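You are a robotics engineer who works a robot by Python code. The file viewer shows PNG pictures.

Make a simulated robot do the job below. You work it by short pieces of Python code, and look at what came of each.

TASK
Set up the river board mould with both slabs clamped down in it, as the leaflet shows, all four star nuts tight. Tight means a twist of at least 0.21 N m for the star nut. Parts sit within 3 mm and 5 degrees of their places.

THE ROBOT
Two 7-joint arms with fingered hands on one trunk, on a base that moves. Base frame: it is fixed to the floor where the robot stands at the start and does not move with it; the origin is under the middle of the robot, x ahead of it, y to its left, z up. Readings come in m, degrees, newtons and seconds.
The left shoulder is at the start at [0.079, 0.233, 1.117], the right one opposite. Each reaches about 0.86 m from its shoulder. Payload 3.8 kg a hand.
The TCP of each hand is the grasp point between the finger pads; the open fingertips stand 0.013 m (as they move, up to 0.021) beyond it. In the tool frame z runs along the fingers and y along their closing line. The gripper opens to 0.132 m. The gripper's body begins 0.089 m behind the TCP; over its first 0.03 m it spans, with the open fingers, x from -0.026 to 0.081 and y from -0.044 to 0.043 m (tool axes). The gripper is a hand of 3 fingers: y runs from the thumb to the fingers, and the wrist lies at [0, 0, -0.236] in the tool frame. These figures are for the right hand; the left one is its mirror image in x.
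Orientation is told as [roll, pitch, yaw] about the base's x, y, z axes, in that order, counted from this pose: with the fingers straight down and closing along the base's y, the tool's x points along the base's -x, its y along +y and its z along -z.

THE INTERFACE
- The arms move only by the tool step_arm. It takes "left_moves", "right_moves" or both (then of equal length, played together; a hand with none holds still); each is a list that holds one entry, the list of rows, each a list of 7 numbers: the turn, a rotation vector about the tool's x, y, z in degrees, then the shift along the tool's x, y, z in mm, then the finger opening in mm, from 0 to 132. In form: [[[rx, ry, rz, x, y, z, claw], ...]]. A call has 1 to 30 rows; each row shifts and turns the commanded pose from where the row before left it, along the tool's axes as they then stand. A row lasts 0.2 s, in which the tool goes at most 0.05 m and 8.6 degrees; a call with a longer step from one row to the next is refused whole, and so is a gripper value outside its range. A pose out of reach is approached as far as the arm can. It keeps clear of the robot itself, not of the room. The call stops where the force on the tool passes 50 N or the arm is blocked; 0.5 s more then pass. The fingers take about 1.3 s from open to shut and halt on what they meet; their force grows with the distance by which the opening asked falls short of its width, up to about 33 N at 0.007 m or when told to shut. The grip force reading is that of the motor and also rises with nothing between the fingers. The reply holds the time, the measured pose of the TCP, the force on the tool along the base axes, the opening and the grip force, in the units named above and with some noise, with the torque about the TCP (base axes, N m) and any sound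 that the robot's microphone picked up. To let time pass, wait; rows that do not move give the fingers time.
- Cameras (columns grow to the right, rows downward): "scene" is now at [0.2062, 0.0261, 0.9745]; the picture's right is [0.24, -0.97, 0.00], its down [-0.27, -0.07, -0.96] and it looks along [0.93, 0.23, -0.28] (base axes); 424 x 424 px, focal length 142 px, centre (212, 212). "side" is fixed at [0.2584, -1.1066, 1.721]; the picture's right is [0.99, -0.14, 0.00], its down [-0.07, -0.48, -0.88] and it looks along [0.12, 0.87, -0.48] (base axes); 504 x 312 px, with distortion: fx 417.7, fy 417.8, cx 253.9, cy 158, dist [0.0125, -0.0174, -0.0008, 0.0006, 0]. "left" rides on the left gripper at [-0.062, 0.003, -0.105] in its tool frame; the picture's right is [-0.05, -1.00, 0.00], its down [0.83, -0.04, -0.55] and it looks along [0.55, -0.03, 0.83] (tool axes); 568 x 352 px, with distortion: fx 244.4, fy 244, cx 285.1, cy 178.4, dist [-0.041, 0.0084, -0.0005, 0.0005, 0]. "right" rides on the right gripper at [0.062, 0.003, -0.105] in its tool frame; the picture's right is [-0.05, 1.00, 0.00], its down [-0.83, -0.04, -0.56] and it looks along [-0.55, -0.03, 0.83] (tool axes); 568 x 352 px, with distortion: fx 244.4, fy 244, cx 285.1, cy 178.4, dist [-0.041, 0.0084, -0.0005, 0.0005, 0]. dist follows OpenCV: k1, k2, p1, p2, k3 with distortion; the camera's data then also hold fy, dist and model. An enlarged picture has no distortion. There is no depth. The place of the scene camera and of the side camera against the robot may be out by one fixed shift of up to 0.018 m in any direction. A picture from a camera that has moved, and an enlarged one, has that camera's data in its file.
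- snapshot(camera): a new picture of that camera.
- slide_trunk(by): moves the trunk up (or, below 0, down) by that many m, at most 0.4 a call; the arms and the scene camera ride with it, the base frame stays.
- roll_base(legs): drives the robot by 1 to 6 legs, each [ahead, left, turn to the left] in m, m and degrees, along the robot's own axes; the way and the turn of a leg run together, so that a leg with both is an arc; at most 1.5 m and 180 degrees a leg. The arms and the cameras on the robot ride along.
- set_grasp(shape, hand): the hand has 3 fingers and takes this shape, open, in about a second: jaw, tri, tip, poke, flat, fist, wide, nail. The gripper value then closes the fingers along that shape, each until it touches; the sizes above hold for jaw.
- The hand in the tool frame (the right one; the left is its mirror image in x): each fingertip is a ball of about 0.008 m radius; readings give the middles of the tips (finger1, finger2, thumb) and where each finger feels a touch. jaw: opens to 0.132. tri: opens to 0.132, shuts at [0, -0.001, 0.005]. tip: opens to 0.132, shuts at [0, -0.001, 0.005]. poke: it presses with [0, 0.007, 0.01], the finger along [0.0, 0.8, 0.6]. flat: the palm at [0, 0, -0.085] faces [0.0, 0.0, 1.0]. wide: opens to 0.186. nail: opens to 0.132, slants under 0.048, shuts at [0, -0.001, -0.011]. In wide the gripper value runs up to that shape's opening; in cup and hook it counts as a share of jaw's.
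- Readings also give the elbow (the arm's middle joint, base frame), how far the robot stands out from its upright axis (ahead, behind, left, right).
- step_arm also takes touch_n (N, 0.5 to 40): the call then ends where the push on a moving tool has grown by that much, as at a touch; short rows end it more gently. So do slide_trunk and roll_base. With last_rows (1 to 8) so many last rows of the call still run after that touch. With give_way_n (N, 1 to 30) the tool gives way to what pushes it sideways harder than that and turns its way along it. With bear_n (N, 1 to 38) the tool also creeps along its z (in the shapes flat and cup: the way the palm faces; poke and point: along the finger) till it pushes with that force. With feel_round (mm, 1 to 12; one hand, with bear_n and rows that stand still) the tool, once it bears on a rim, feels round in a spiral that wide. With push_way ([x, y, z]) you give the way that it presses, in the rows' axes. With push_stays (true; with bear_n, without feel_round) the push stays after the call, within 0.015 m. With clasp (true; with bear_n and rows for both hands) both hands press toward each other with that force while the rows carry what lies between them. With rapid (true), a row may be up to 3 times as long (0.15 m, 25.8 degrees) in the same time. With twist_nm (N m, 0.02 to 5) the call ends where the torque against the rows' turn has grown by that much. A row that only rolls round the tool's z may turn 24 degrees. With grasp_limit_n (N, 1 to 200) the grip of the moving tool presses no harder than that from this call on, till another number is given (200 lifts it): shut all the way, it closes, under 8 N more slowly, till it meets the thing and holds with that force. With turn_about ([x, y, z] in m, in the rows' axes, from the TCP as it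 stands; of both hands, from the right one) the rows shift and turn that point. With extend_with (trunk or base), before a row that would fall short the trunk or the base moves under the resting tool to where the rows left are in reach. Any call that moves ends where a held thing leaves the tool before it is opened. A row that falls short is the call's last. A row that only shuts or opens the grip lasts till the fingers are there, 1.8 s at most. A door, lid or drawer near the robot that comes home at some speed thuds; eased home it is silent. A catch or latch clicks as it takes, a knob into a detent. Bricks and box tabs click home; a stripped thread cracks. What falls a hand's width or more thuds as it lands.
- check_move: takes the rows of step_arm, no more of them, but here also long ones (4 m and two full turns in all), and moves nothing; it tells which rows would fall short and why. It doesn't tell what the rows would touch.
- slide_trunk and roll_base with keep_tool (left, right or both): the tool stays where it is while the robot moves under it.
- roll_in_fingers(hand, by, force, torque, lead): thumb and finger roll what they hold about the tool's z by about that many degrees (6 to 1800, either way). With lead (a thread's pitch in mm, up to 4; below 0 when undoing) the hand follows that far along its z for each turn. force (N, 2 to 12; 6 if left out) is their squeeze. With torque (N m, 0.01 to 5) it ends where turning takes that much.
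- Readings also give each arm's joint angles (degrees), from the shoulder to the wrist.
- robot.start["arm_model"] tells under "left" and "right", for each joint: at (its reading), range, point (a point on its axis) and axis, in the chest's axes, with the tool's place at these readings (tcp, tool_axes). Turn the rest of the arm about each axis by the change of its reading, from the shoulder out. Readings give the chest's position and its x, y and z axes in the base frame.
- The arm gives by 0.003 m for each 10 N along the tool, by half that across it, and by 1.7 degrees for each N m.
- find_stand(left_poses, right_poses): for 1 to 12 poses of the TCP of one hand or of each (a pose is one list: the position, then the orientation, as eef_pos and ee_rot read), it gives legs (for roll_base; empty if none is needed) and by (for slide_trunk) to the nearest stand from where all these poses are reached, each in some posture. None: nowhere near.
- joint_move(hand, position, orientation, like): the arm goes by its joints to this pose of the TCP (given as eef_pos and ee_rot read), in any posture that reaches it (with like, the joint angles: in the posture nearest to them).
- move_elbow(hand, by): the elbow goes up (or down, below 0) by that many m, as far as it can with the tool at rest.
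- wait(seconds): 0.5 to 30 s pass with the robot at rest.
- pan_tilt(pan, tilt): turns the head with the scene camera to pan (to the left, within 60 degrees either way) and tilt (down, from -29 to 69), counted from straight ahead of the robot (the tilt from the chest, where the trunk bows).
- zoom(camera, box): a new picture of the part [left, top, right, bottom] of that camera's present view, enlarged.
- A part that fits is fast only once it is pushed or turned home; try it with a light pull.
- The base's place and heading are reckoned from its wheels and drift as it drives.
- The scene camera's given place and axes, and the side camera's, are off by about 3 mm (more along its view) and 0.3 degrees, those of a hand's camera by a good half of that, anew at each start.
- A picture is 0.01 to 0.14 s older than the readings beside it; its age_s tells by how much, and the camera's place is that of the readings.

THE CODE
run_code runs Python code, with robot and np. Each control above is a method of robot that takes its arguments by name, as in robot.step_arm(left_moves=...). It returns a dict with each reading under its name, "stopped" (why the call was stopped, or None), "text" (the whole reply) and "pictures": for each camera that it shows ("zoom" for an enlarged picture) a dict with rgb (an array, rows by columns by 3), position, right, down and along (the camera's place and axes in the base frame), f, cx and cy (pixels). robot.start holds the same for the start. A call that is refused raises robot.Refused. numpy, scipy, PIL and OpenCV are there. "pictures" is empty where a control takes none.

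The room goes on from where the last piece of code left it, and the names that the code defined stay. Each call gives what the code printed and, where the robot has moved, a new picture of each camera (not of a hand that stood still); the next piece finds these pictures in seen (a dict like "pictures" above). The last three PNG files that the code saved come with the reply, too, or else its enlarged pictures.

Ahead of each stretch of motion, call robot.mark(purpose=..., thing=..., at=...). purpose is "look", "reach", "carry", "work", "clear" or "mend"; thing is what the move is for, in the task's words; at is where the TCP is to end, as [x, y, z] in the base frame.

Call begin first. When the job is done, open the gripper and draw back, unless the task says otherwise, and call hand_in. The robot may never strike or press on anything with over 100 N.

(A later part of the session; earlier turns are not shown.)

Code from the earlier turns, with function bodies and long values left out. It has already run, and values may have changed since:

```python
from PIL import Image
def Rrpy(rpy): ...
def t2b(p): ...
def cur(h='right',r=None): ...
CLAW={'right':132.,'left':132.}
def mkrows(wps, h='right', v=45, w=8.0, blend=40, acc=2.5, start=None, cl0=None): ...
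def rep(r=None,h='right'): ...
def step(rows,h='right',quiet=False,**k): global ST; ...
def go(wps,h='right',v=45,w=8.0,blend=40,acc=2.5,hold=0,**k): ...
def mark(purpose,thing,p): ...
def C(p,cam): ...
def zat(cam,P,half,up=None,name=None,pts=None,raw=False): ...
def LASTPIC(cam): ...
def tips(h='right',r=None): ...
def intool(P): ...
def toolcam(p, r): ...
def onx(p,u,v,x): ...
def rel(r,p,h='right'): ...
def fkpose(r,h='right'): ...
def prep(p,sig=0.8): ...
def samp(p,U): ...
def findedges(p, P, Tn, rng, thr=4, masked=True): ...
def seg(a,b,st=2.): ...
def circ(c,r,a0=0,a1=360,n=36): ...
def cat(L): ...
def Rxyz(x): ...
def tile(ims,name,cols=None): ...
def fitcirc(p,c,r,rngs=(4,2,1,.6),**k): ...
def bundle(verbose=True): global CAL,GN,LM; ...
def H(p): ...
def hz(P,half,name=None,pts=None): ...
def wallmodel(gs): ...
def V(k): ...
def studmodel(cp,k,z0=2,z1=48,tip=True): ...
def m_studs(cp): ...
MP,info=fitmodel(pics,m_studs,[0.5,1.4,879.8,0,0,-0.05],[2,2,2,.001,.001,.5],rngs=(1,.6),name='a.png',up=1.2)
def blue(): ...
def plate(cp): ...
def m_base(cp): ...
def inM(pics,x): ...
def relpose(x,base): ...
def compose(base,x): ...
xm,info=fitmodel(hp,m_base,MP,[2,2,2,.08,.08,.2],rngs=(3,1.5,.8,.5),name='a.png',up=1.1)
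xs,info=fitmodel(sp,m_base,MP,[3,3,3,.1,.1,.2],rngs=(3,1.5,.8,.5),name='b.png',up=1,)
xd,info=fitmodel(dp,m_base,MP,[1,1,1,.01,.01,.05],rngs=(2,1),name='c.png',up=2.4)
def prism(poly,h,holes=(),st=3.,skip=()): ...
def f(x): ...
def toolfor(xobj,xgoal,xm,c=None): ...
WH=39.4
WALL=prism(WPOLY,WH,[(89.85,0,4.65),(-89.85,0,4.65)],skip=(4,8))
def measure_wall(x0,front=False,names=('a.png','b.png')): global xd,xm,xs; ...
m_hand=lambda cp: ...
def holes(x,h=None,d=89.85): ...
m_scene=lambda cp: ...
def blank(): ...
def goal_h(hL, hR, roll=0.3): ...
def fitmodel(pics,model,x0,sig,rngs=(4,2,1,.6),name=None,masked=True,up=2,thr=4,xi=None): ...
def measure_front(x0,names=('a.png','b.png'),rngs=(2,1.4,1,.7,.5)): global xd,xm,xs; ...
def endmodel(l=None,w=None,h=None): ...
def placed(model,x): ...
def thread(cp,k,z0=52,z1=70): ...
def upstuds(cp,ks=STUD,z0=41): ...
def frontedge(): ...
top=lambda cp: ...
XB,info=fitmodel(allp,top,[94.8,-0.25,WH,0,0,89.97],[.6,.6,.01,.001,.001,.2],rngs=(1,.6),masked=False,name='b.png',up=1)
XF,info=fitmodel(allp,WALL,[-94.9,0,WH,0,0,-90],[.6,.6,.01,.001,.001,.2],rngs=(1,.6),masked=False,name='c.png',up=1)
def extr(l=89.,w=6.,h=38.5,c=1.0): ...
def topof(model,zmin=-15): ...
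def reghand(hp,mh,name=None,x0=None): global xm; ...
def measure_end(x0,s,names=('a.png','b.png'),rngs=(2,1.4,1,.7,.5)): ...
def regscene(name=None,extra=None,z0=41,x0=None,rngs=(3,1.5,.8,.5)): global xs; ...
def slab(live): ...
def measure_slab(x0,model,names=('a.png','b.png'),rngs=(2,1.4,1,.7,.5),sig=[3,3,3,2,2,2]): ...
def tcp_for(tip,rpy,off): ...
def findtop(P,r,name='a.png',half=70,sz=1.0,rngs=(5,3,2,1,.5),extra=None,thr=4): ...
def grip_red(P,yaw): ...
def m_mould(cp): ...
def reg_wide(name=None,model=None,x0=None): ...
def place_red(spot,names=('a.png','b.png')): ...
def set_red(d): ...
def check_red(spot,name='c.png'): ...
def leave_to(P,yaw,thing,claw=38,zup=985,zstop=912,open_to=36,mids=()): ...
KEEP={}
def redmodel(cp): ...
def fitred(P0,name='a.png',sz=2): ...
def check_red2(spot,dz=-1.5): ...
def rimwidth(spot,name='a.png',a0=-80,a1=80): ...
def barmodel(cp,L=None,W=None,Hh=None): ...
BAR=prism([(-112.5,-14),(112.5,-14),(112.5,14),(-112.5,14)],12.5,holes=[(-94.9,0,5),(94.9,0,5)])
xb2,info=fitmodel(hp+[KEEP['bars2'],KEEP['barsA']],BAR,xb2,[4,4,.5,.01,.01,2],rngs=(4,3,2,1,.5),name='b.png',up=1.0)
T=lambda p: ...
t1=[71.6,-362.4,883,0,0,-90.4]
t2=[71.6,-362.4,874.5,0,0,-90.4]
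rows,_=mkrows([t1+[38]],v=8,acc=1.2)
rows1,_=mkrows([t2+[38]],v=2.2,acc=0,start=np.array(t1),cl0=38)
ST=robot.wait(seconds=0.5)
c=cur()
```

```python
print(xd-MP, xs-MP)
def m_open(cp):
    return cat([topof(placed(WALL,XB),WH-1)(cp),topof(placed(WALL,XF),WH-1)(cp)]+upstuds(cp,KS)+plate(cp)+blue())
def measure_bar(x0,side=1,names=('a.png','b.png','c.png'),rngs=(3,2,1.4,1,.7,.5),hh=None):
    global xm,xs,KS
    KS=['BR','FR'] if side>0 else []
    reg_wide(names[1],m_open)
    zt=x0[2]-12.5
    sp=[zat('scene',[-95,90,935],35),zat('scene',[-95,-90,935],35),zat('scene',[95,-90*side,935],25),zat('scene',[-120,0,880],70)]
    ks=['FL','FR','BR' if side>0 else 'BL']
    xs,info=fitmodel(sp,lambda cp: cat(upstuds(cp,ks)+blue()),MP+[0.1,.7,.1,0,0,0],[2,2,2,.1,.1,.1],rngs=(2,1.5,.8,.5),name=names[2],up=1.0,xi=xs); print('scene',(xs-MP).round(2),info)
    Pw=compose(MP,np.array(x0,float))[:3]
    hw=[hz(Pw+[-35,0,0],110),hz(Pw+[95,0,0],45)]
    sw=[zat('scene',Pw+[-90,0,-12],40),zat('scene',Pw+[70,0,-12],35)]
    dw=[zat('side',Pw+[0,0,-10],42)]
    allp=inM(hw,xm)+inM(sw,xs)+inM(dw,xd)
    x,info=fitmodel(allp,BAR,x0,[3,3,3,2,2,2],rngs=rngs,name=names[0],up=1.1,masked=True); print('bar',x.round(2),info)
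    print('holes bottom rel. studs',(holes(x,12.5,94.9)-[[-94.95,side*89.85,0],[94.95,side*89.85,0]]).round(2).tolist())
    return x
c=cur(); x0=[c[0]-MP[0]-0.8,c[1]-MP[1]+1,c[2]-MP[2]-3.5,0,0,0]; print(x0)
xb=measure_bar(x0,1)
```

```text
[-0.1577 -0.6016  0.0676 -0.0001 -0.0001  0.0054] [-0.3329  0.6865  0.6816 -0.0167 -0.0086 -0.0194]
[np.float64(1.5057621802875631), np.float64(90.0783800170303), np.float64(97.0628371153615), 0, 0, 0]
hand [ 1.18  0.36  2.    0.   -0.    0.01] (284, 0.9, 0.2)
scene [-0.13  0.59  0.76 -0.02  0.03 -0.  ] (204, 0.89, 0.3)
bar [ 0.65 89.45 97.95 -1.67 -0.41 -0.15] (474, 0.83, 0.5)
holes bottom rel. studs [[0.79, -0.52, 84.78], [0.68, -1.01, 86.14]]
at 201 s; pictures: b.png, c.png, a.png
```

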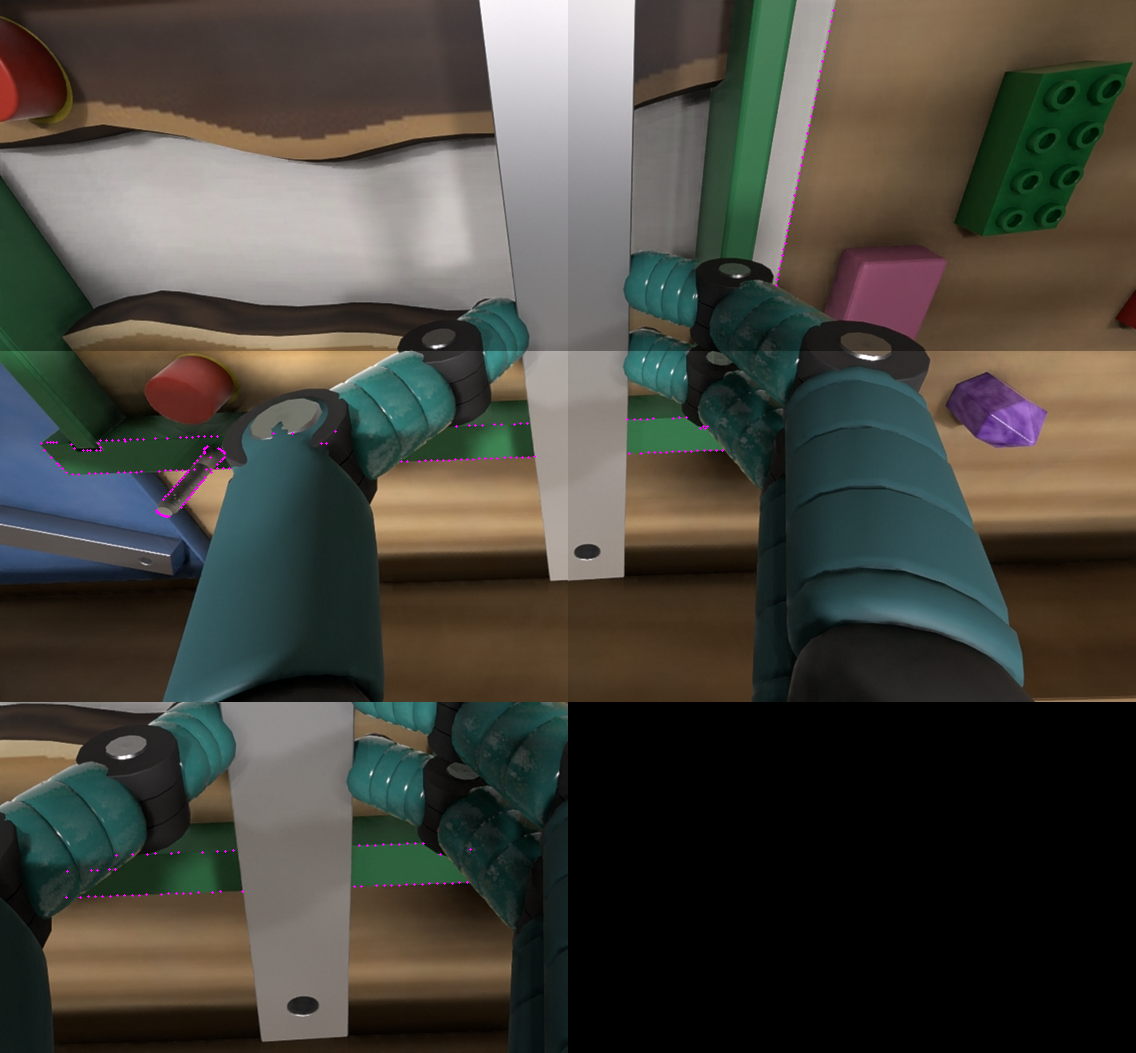

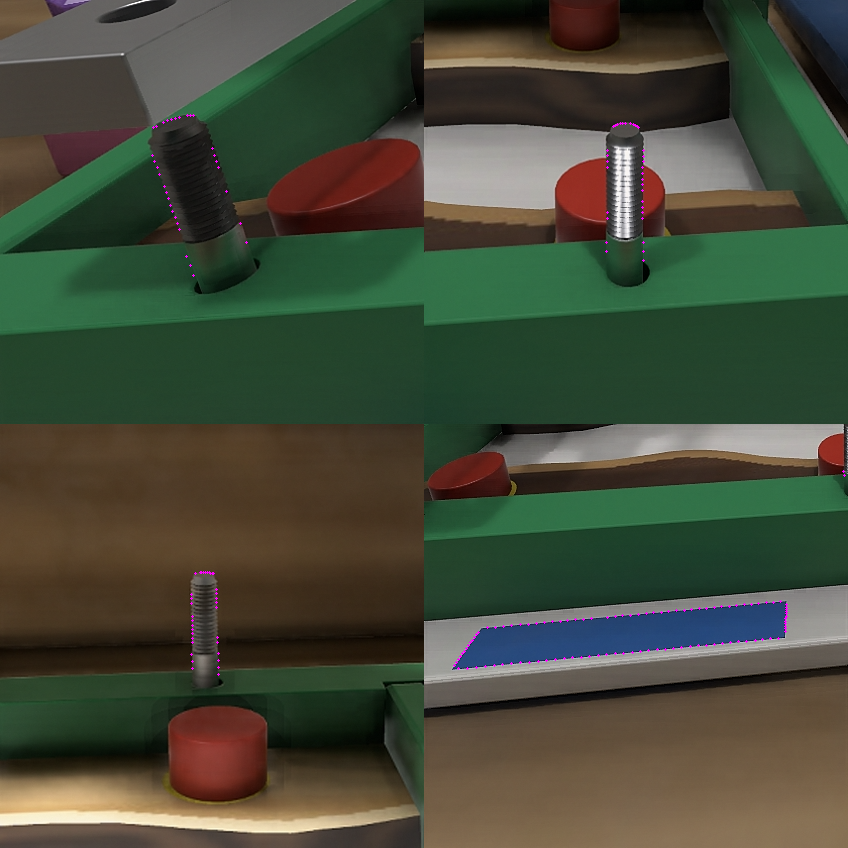

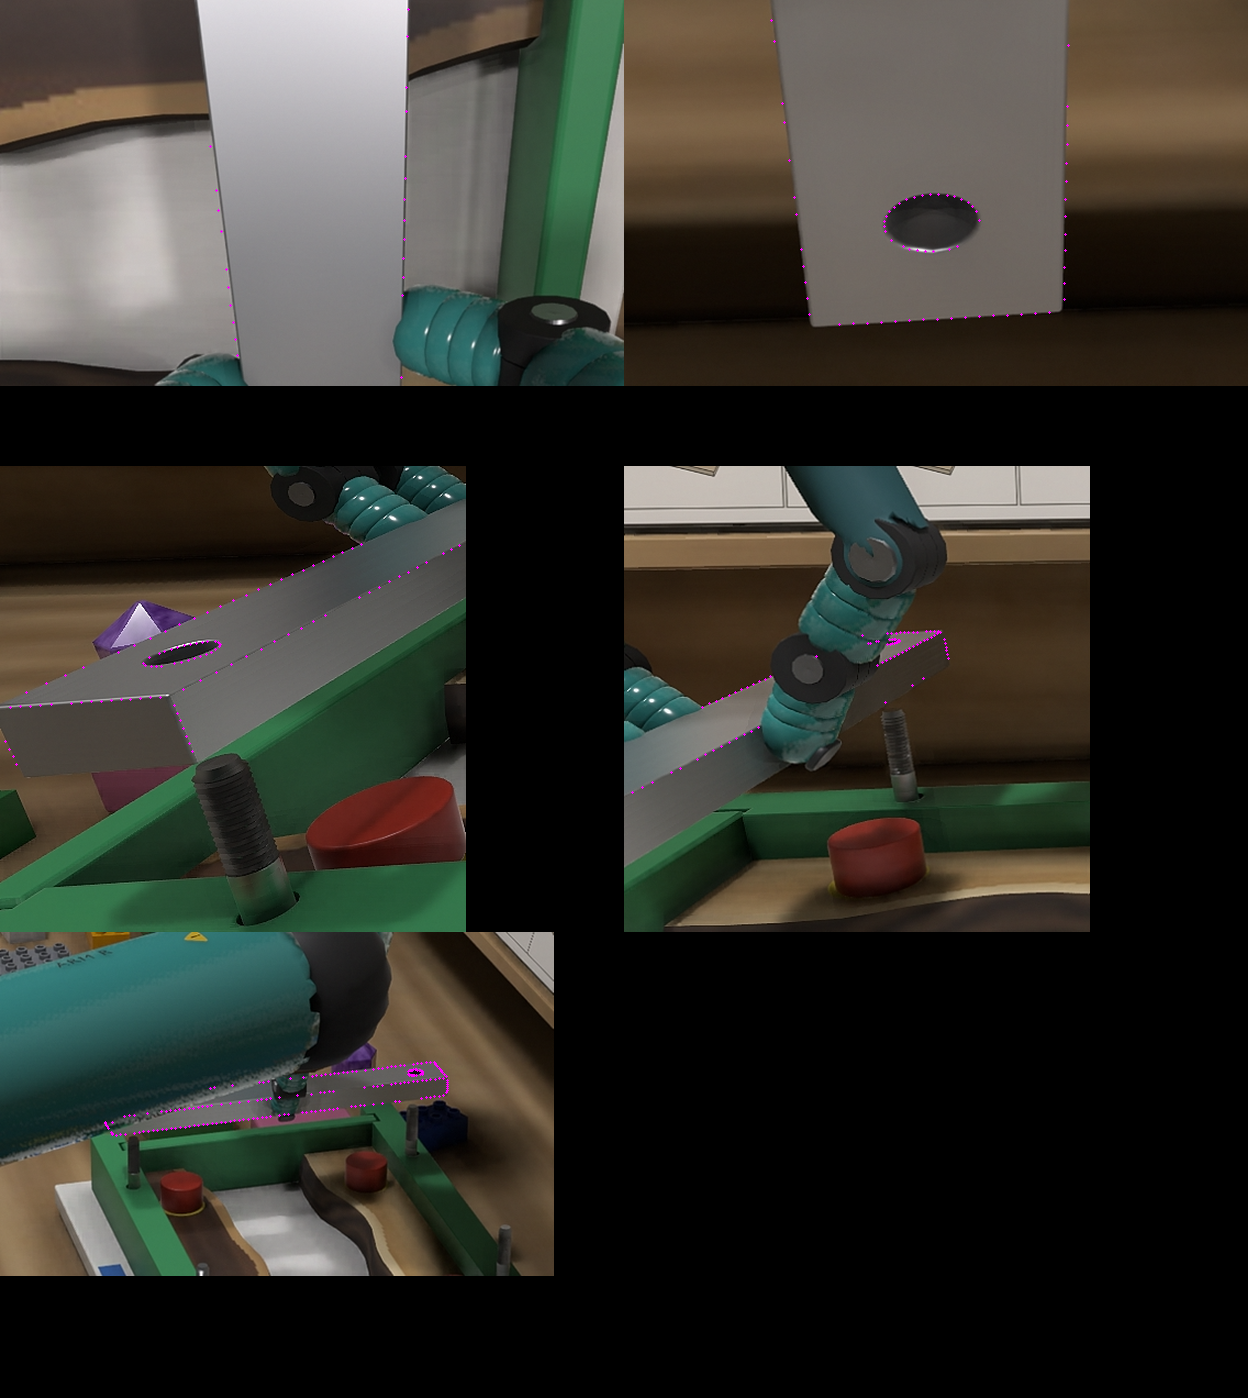

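```python
Pw=compose(MP,xb)[:3]
hw=[hz(Pw+[-35,0,0],110),hz(Pw+[95,0,0],45)]
sw=[zat('scene',Pw+[-95,0,-12],44),zat('scene',Pw+[70,0,-12],35),zat('scene',Pw+[-50,0,-12],44)]
dw=[zat('side',Pw+[0,0,-10],42)]
allp=inM(hw,xm)+inM(sw,xs)+inM(dw,xd)
def mkbar(L,W,Hh,D=94.9,r=5): return prism([(-L/2,-W/2),(L/2,-W/2),(L/2,W/2),(-L/2,W/2)],Hh,holes=[(-D,0,r),(D,0,r)],st=2.)
for L,W,Hh in [(225,28,13.3),(225,27.6,13.3),(225,27.6,14),(225,27.6,12.8),(225.6,27.6,13.5),(224.4,27.6,13.5),(225,27.3,13.5)]:
    x,info=fitmodel(allp,mkbar(L,W,Hh),xb,[3,3,3,2,2,2],rngs=(1.5,1,.7,.5),masked=True); print(L,W,Hh,x.round(2),info)
```

```text
225 28 13.3 [ 0.56 89.41 97.95 -1.71 -0.41 -0.14] (897, 0.8, 0.51)
225 27.6 13.3 [ 0.68 89.54 97.89 -1.44 -0.41 -0.16] (879, 0.76, 0.55)
225 27.6 14 [ 0.68 89.57 98.04 -2.1  -0.35 -0.19] (889, 0.73, 0.54)
225 27.6 12.8 [ 0.73 89.56 97.93 -1.76 -0.37 -0.2 ] (773, 0.78, 0.41)
225.6 27.6 13.5 [ 0.73 89.55 97.89 -1.69 -0.34 -0.17] (895, 0.84, 0.48)
224.4 27.6 13.5 [ 0.55 89.53 97.96 -1.53 -0.46 -0.24] (891, 0.78, 0.47)
225 27.3 13.5 [ 0.67 89.58 97.9  -1.35 -0.4  -0.21] (884, 0.77, 0.54)
at 201 s; pictures: 935_zoom.png, 936_zoom.png, 937_zoom.png
```

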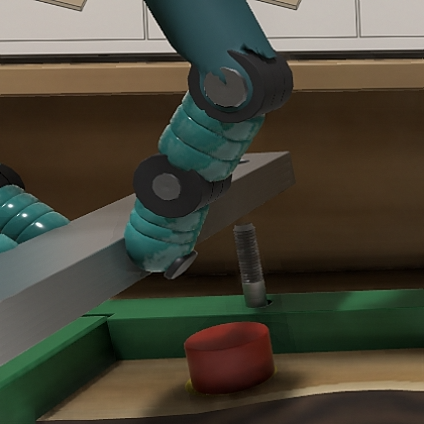

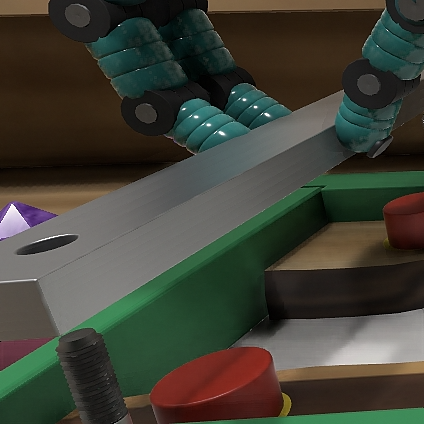

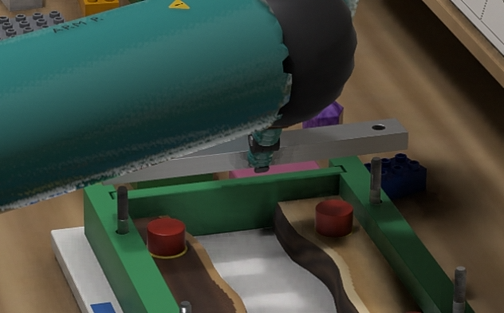

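```python
BAR=mkbar(225.4,27.9,13.3)
xb=np.array([0.65,89.5,97.92,-1.6,-0.39,-0.17])
t1=toolfor(xb,[0,89.85,90,0,0,0],xm); t2=toolfor(xb,[0,89.85,71,0,0,0],xm); print(cur(),t1,t2)
rows,_=mkrows([t1],v=3,w=1,acc=0); rows1,_=mkrows([t2],v=4,acc=0,start=t1)
step(rows+rows1,touch_n=4)
c=cur(); x0=[0,89.85,97.92+c[2]-980.2,0,0,0]
xb=measure_bar(x0,1,rngs=(2,1.4,1,.7,.5))
```

```text
[  2.9125  90.5388 980.2     -0.1     -0.1     -0.1318] [  2.2699  90.8736 972.2551   1.5004   0.2882   0.0465] [  2.2714  90.8752 953.2551   1.5004   0.2882   0.0465]
t 202.9 pose [  1.8  92.3 952.4   1.6   0.1  -0.2] F [ 0.8  0.2 -2.8] M [-0.04, 0.0, -0.04] w 0.0257 gf 33.2 q [101.  18. -65.  71.  85. -95.  -7.] elb [ -67. -206. 1160.] stop None ["right joints allow a turn about the tool's z of: [180.0, -160.0]"] [('right_touch', [[0.0122, 0.0159, 0.0037], [-0.0111, 0.0161, 0.0039], [-0.0007, -0.0119, 0.0038]])]
hand [ 1.21  1.24  0.89  0.01 -0.   -0.01] (342, 0.9, 0.22)
scene [-0.43  0.67  0.85 -0.02  0.05 -0.01] (188, 0.91, 0.26)
bar [-0.13 90.26 71.05 -0.04 -0.09 -0.19] (770, 0.89, 0.43)
holes bottom rel. studs [[-0.06, 0.72, 58.4], [-0.17, 0.09, 58.7]]
at 203 s; pictures: scene, right, side, b.png, c.png, a.png
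```

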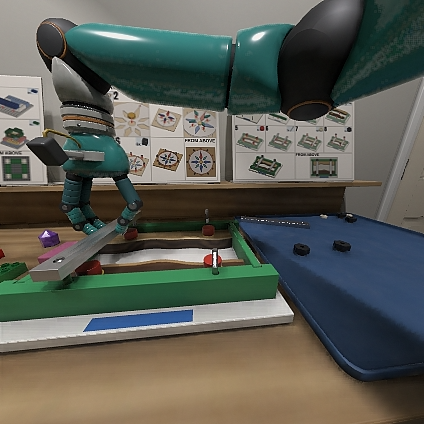

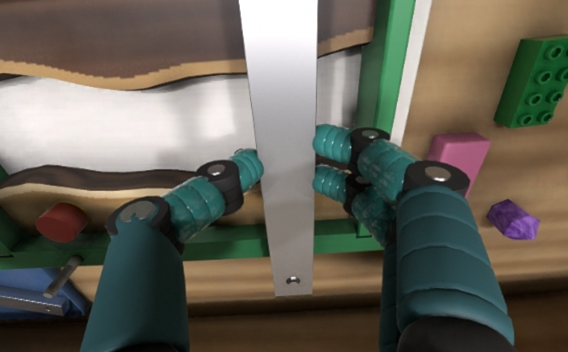

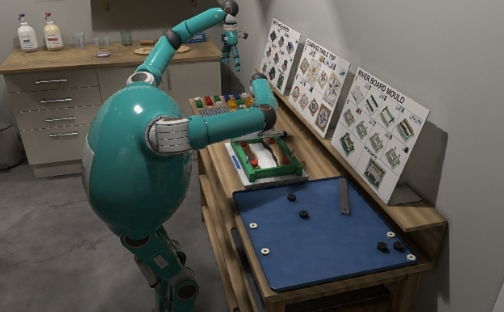

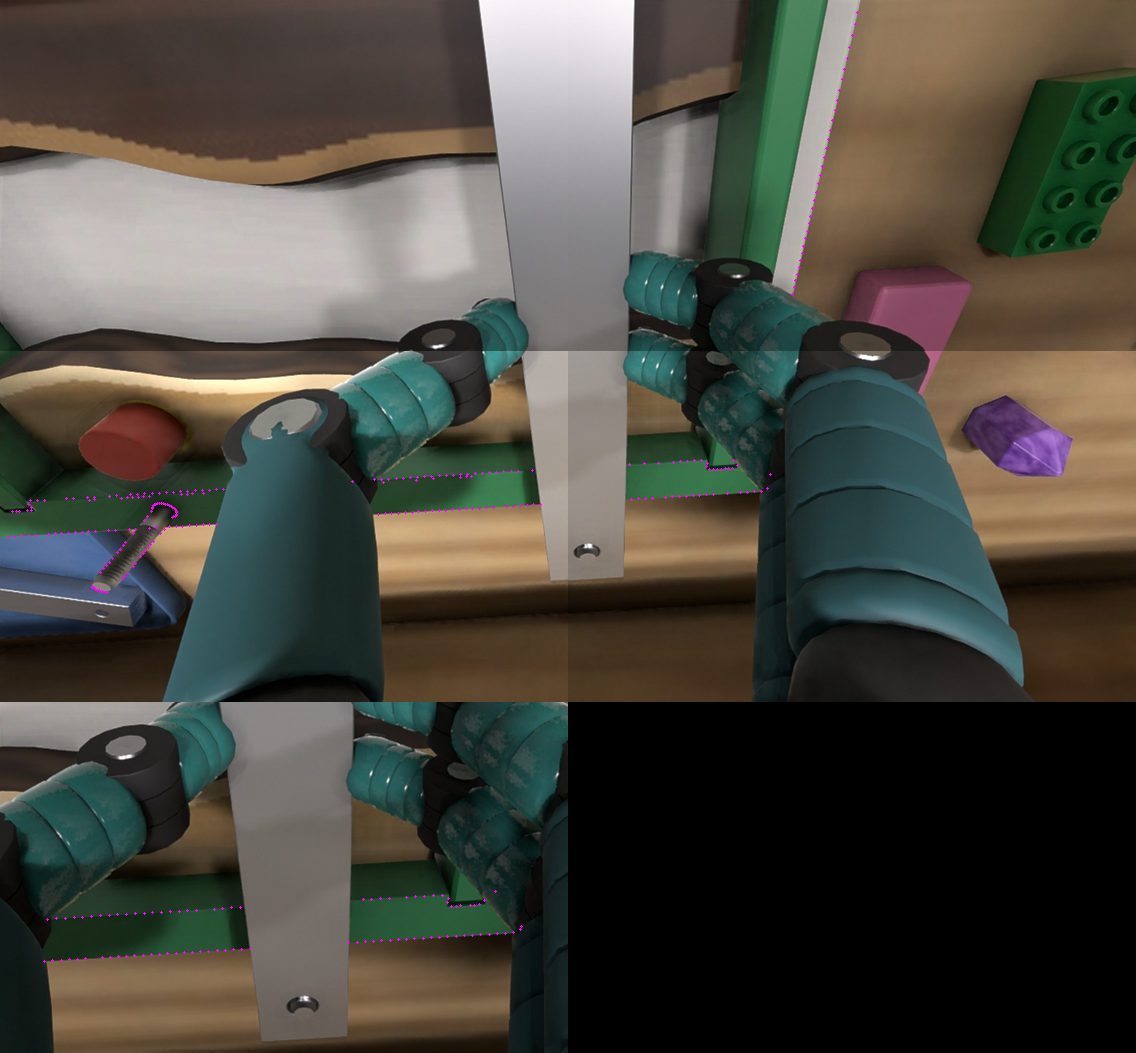

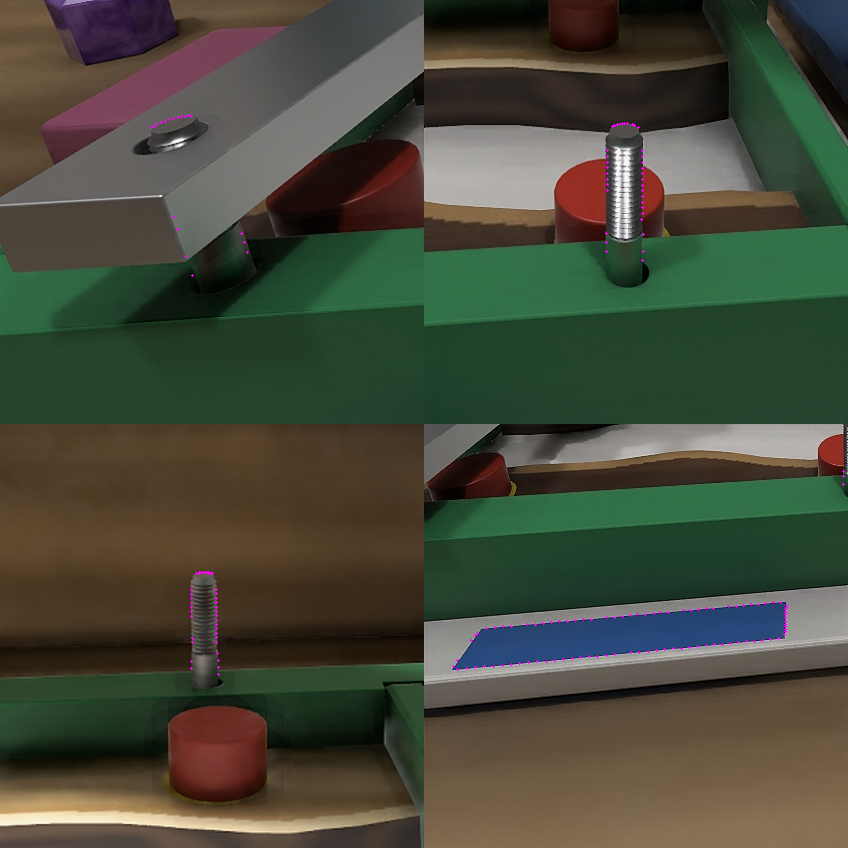

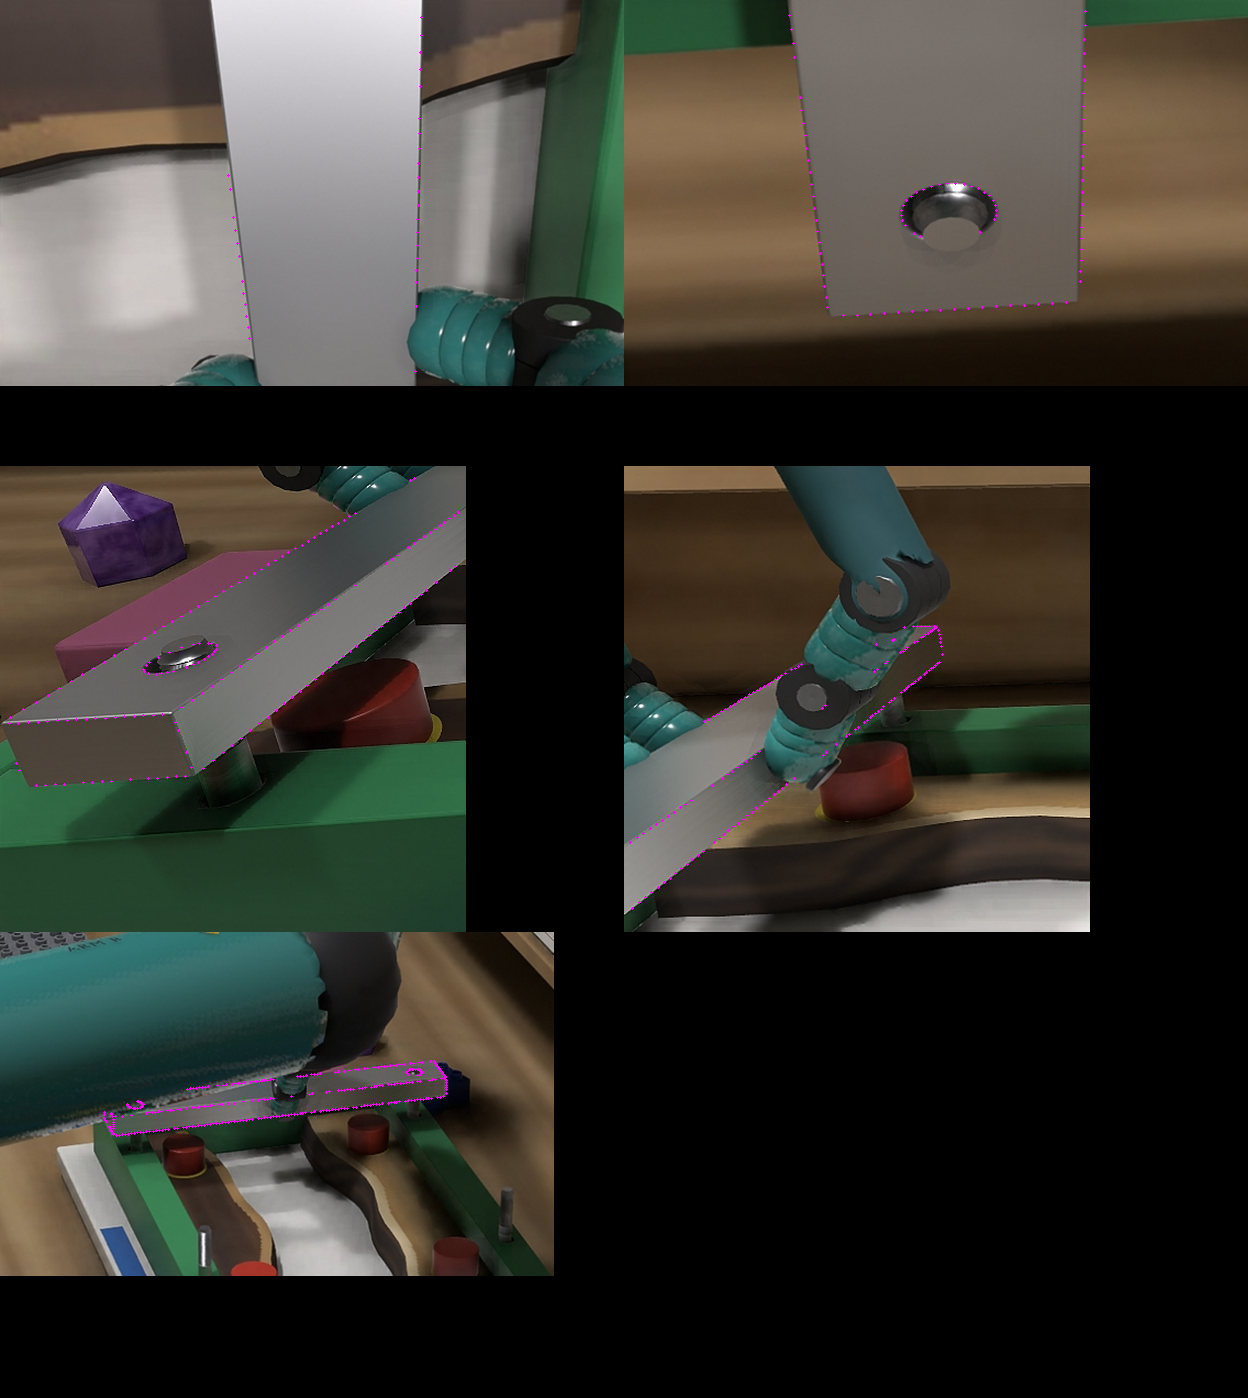

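```python
t1=toolfor(xb,[0,89.8,66,0,0,0],xm); t2=toolfor(xb,[0,89.8,50,0,0,0],xm)
rows,_=mkrows([t1],v=3,w=1,acc=0); rows1,_=mkrows([t2],v=2.7,acc=0,start=t1)
step(rows+rows1,touch_n=4)
c=cur(); x0=[0,89.85,71.05+c[2]-952.4,0,0,0]
xb=measure_bar(x0,1,names=('a.png',None,None),rngs=(2,1.4,1,.7,.5))
```

```text
t 204.5 pose [  1.   90.4 945.6   1.7   0.3   0.3] F [-1.  -0.1 -1.6] M [-0.02, 0.05, 0.0] w 0.0257 gf 32.5 q [100.  18. -66.  71.  84. -94.  -8.] elb [ -67. -205. 1153.] stop stopped in row 5 (right hand): the force on the tool changed by as much as was asked; the commanded pose now lies on the row's line, as far along as the tool got ["right joints allow a turn about the tool's z of: [180.0, -160.0]", "stopped in row 5 (right hand): the force on the tool changed by as much as was asked; the commanded pose now lies on the row's line, as far along as the tool got"] [('right_touch', [[0.0113, 0.0166, 0.0042], [-0.0113, 0.0154, 0.0047], [0.0005, -0.0116, 0.0036]])]
hand [ 0.66  0.5   1.94 -0.01 -0.03  0.17] (393, 0.92, 0.27)
scene [-0.13  0.61  0.58 -0.04  0.02 -0.  ] (185, 0.89, 0.28)
bar [-0.45 88.99 63.67 -0.07  0.14  0.1 ] (756, 0.84, 0.44)
holes bottom rel. studs [[-0.43, -1.04, 51.4], [-0.54, -0.71, 50.94]]
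at 204 s; pictures: scene, right, side, a.png
```

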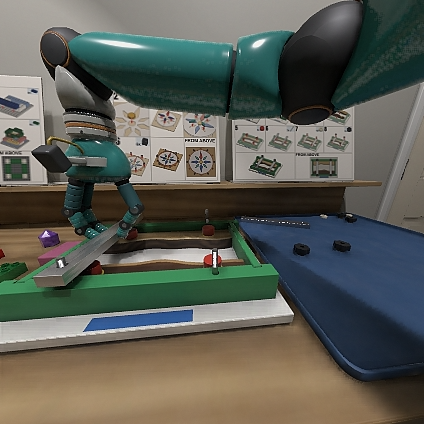

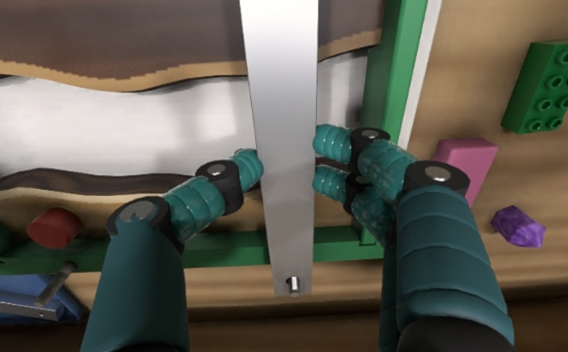

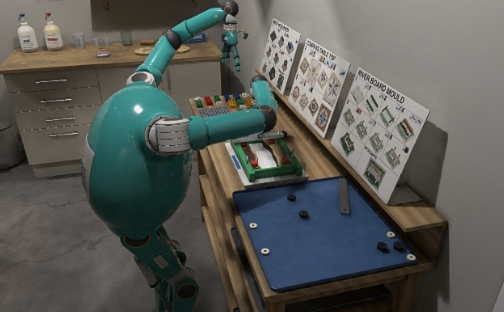

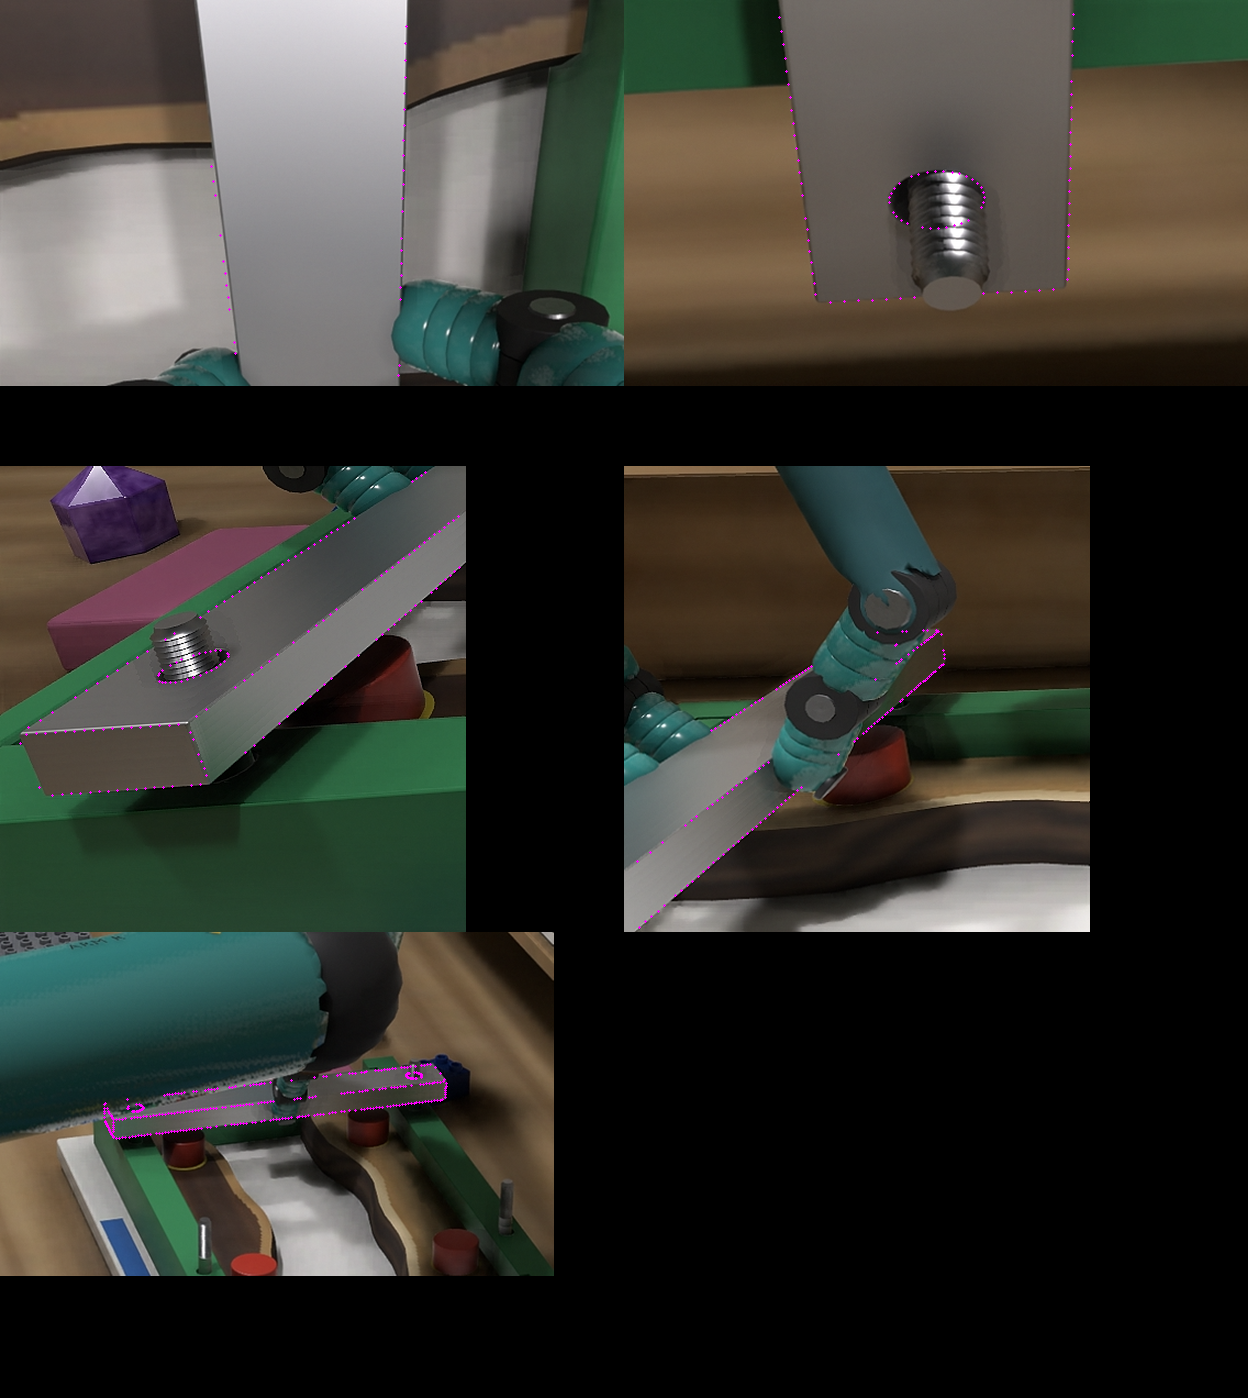

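```python
c=cur(); t1=c+[0.4,0.85,0,0,0,0]; t2=t1-[0,0,14,0,0,0]
rows,_=mkrows([t1],v=3,w=1,acc=0); rows1,_=mkrows([t2],v=2.5,acc=0,start=t1)
step(rows+rows1,touch_n=4)
c2=cur(); x0=[0,89.85,63.67+c2[2]-c[2],0,0,0]
xb=measure_bar(x0,1,names=('a.png',None,None),rngs=(2,1.4,1,.7,.5))
```

```text
t 206.6 pose [  0.7  92.3 934.4   1.7   0.3   0.3] F [ 0.9 -1.  -2.4] M [0.02, 0.0, -0.01] w 0.0257 gf 32.6 q [100.  18. -66.  71.  84. -94.  -8.] elb [ -68. -204. 1150.] stop stopped in row 7 (right hand): the force on the tool changed by as much as was asked; the commanded pose now lies on the row's line, as far along as the tool got ["right joints allow a turn about the tool's z of: [180.0, -160.0]", "stopped in row 7 (right hand): the force on the tool changed by as much as was asked; the commanded pose now lies on the row's line, as far along as the tool got"] [('right_touch', [[0.0124, 0.0162, 0.0037], [-0.0107, 0.0163, 0.0044], [0.0, -0.0114, 0.0035]])]
hand [ 0.63  1.27  1.24 -0.01 -0.    0.13] (306, 0.93, 0.17)
scene [-0.25  0.54  0.72 -0.03  0.03 -0.02] (192, 0.9, 0.3)
bar [-0.65 90.08 53.04 -0.11  0.09  0.27] (804, 0.89, 0.39)
holes bottom rel. studs [[-0.62, -0.24, 40.69], [-0.72, 0.67, 40.38]]
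at 207 s; pictures: scene, right, side, a.png
```

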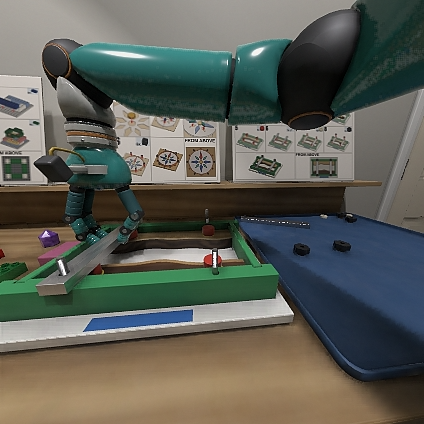

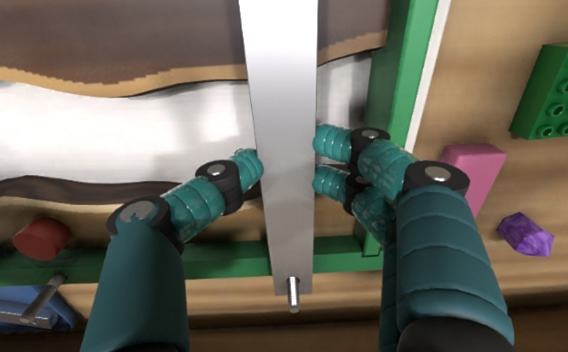

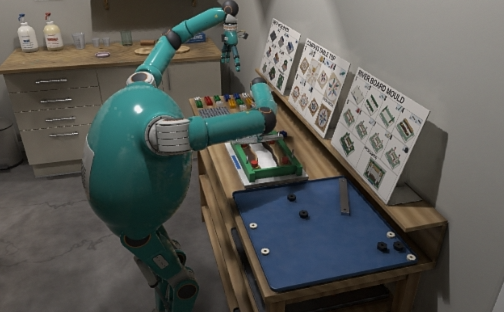

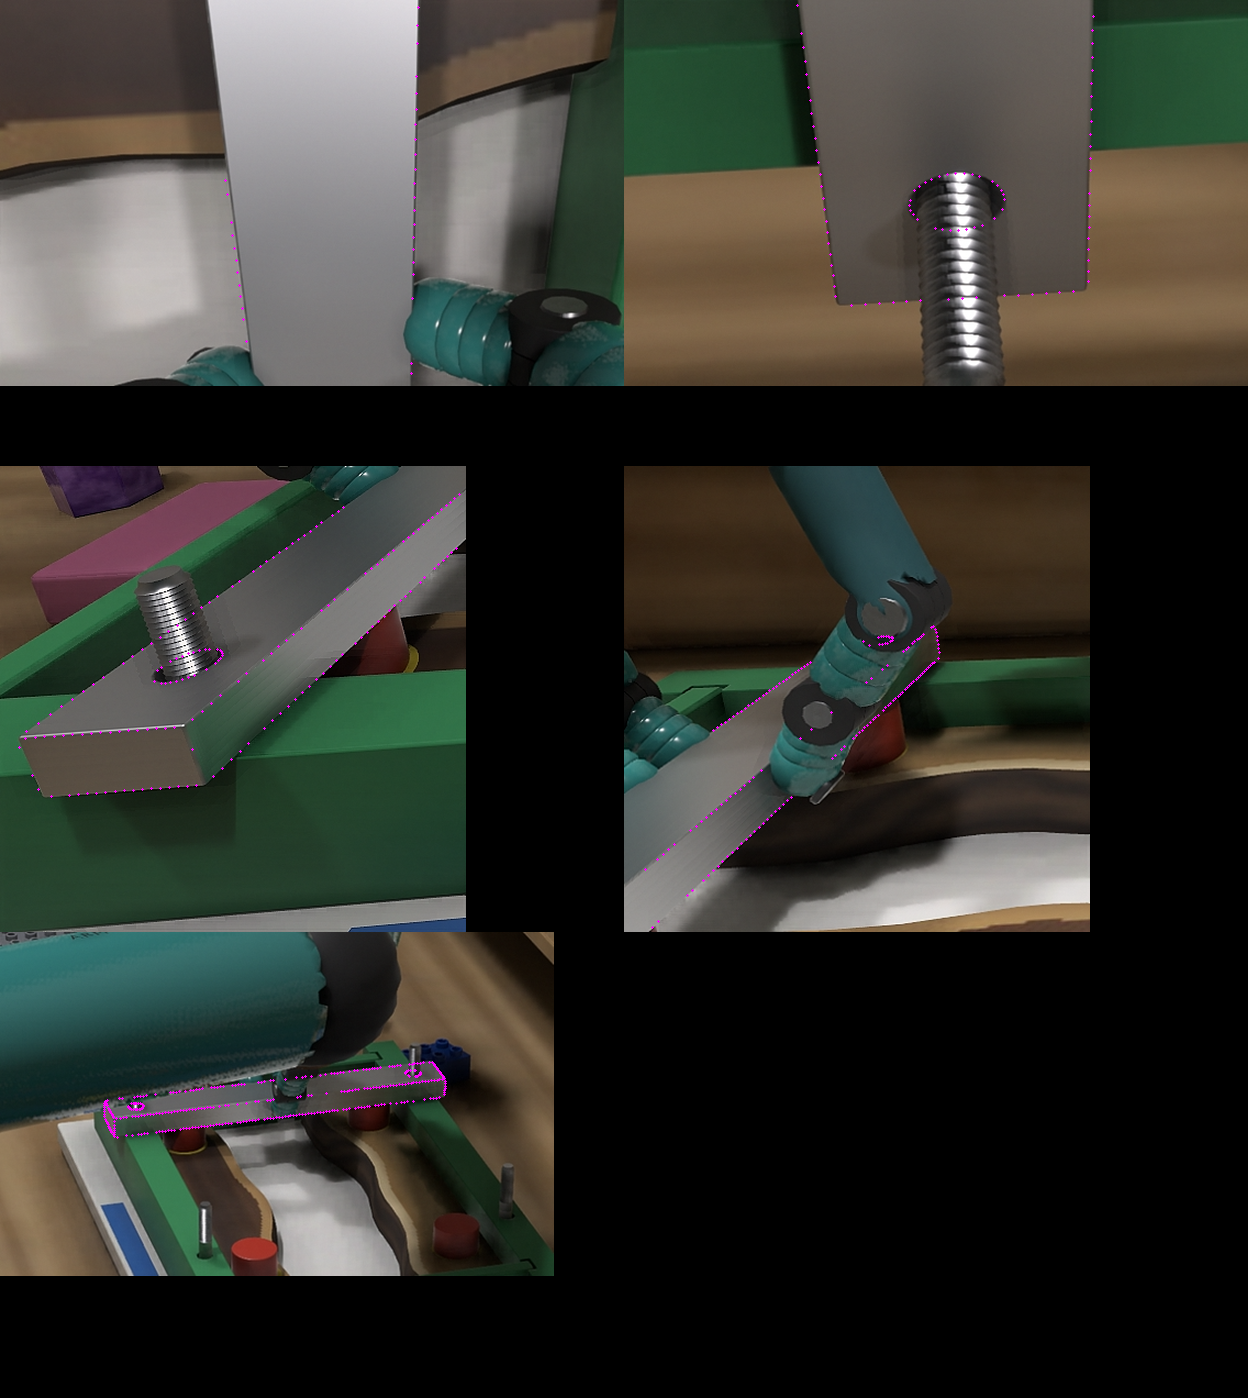

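```python
c=cur(); mark("clear","clamp bar",[c[0],c[1],992])
step([[0,0,0,0,0,0,36]],quiet=True)
nb=np.array([np.sin(np.radians(xb2[5])),-np.cos(np.radians(xb2[5]))]); yb=xb2[5]-180
T0=xb2[:2]+(26-101)*nb; Th=T0-62*nb; print(T0,Th,yb)
mark("reach","clamp bar",[*T0,860])
go([[c[0],c[1],995,0,0,0],[40,-170,1000,0,0,-80,70],[Th[0]-10,Th[1],960,0,0,yb,120],[Th[0],Th[1],905,0,0,yb,132]],blend=[25,60,30],v=42,w=7.5)
ST=robot.set_grasp(shape='wide',hand='right'); CLAW['right']=186; rep(); print(ST['right_fingertips'])
```

```text
[ 138.889  -301.3947] [  82.1254 -276.4569] -113.71712787425652
t 212.5 pose [  83.3 -276.9  904.2   -0.1   -0.1 -113.7] F [-0.2 -0.2  0.4] M [0.01, 0.0, 0.01] w 0.1319 gf 0.0 q [ 77.  68. -60.  95.  87. -89.  77.] elb [-120. -497. 1146.] stop None ["right joints allow a turn about the tool's z of: [90.0, -250.0]"] []
t 213.4 pose [  83.1 -276.7  904.4    0.    -0.1 -113.6] F [-0.5 -0.6  1.1] M [0.0, 0.01, -0.03] w 0.1858 gf 0.2 q [ 77.  68. -60.  96.  87. -89.  77.] elb [-120. -497. 1146.] stop None [] []
[[0.0129, 0.1015, -0.0125], [-0.012, 0.1029, -0.0126], [0.0002, -0.1021, -0.0153]]
at 213 s; pictures: scene, right, side
```

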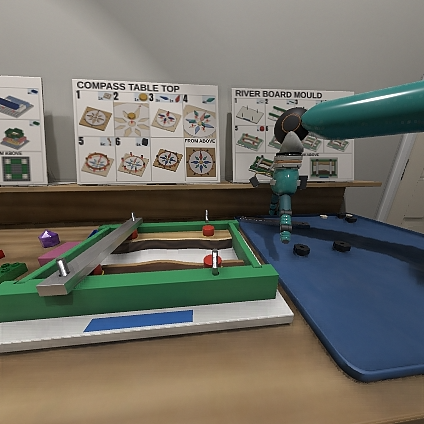

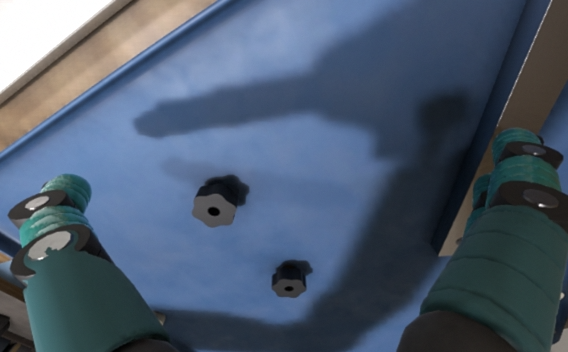

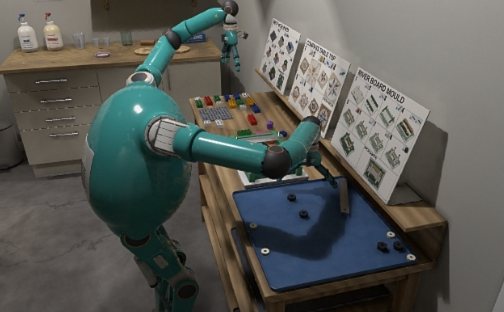

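```python
hp=[hz([207,-332,870],80),hz([235,-270,870],70),hz([165,-425,870],50)]
xb2n,info=fitmodel(hp,BAR,xb2,[3,3,.5,.01,.01,1],rngs=(3,2,1,.5),name='b.png',up=1.0); print(xb2n.round(2),info)
KEEP['nutA2']=hz([16.6,-300.9,878],45); KEEP['nutB2']=hz([21.8,-406.7,878],36)
tile([Image.fromarray(KEEP[k]['rgb']) for k in('nutA2','nutB2')],'c.png')
c=cur(); Rm=Rrpy(c[3:])
pts=[c[:3]+Rm@np.array([0,y,-z]) for z in (89,119,138,170,200,236) for y in(0,44)]
q=zat('side',c[:3]+[50,0,100],75,name='a.png',pts=pts+[[195,y,z] for y in(-200,-300,-400,-500) for z in(993,1007)])
```

```text
[ 208.67 -329.8   876.08    0.     -0.     66.52] (150, 0.76, 0.57)
at 213 s; pictures: b.png, c.png, a.png
```

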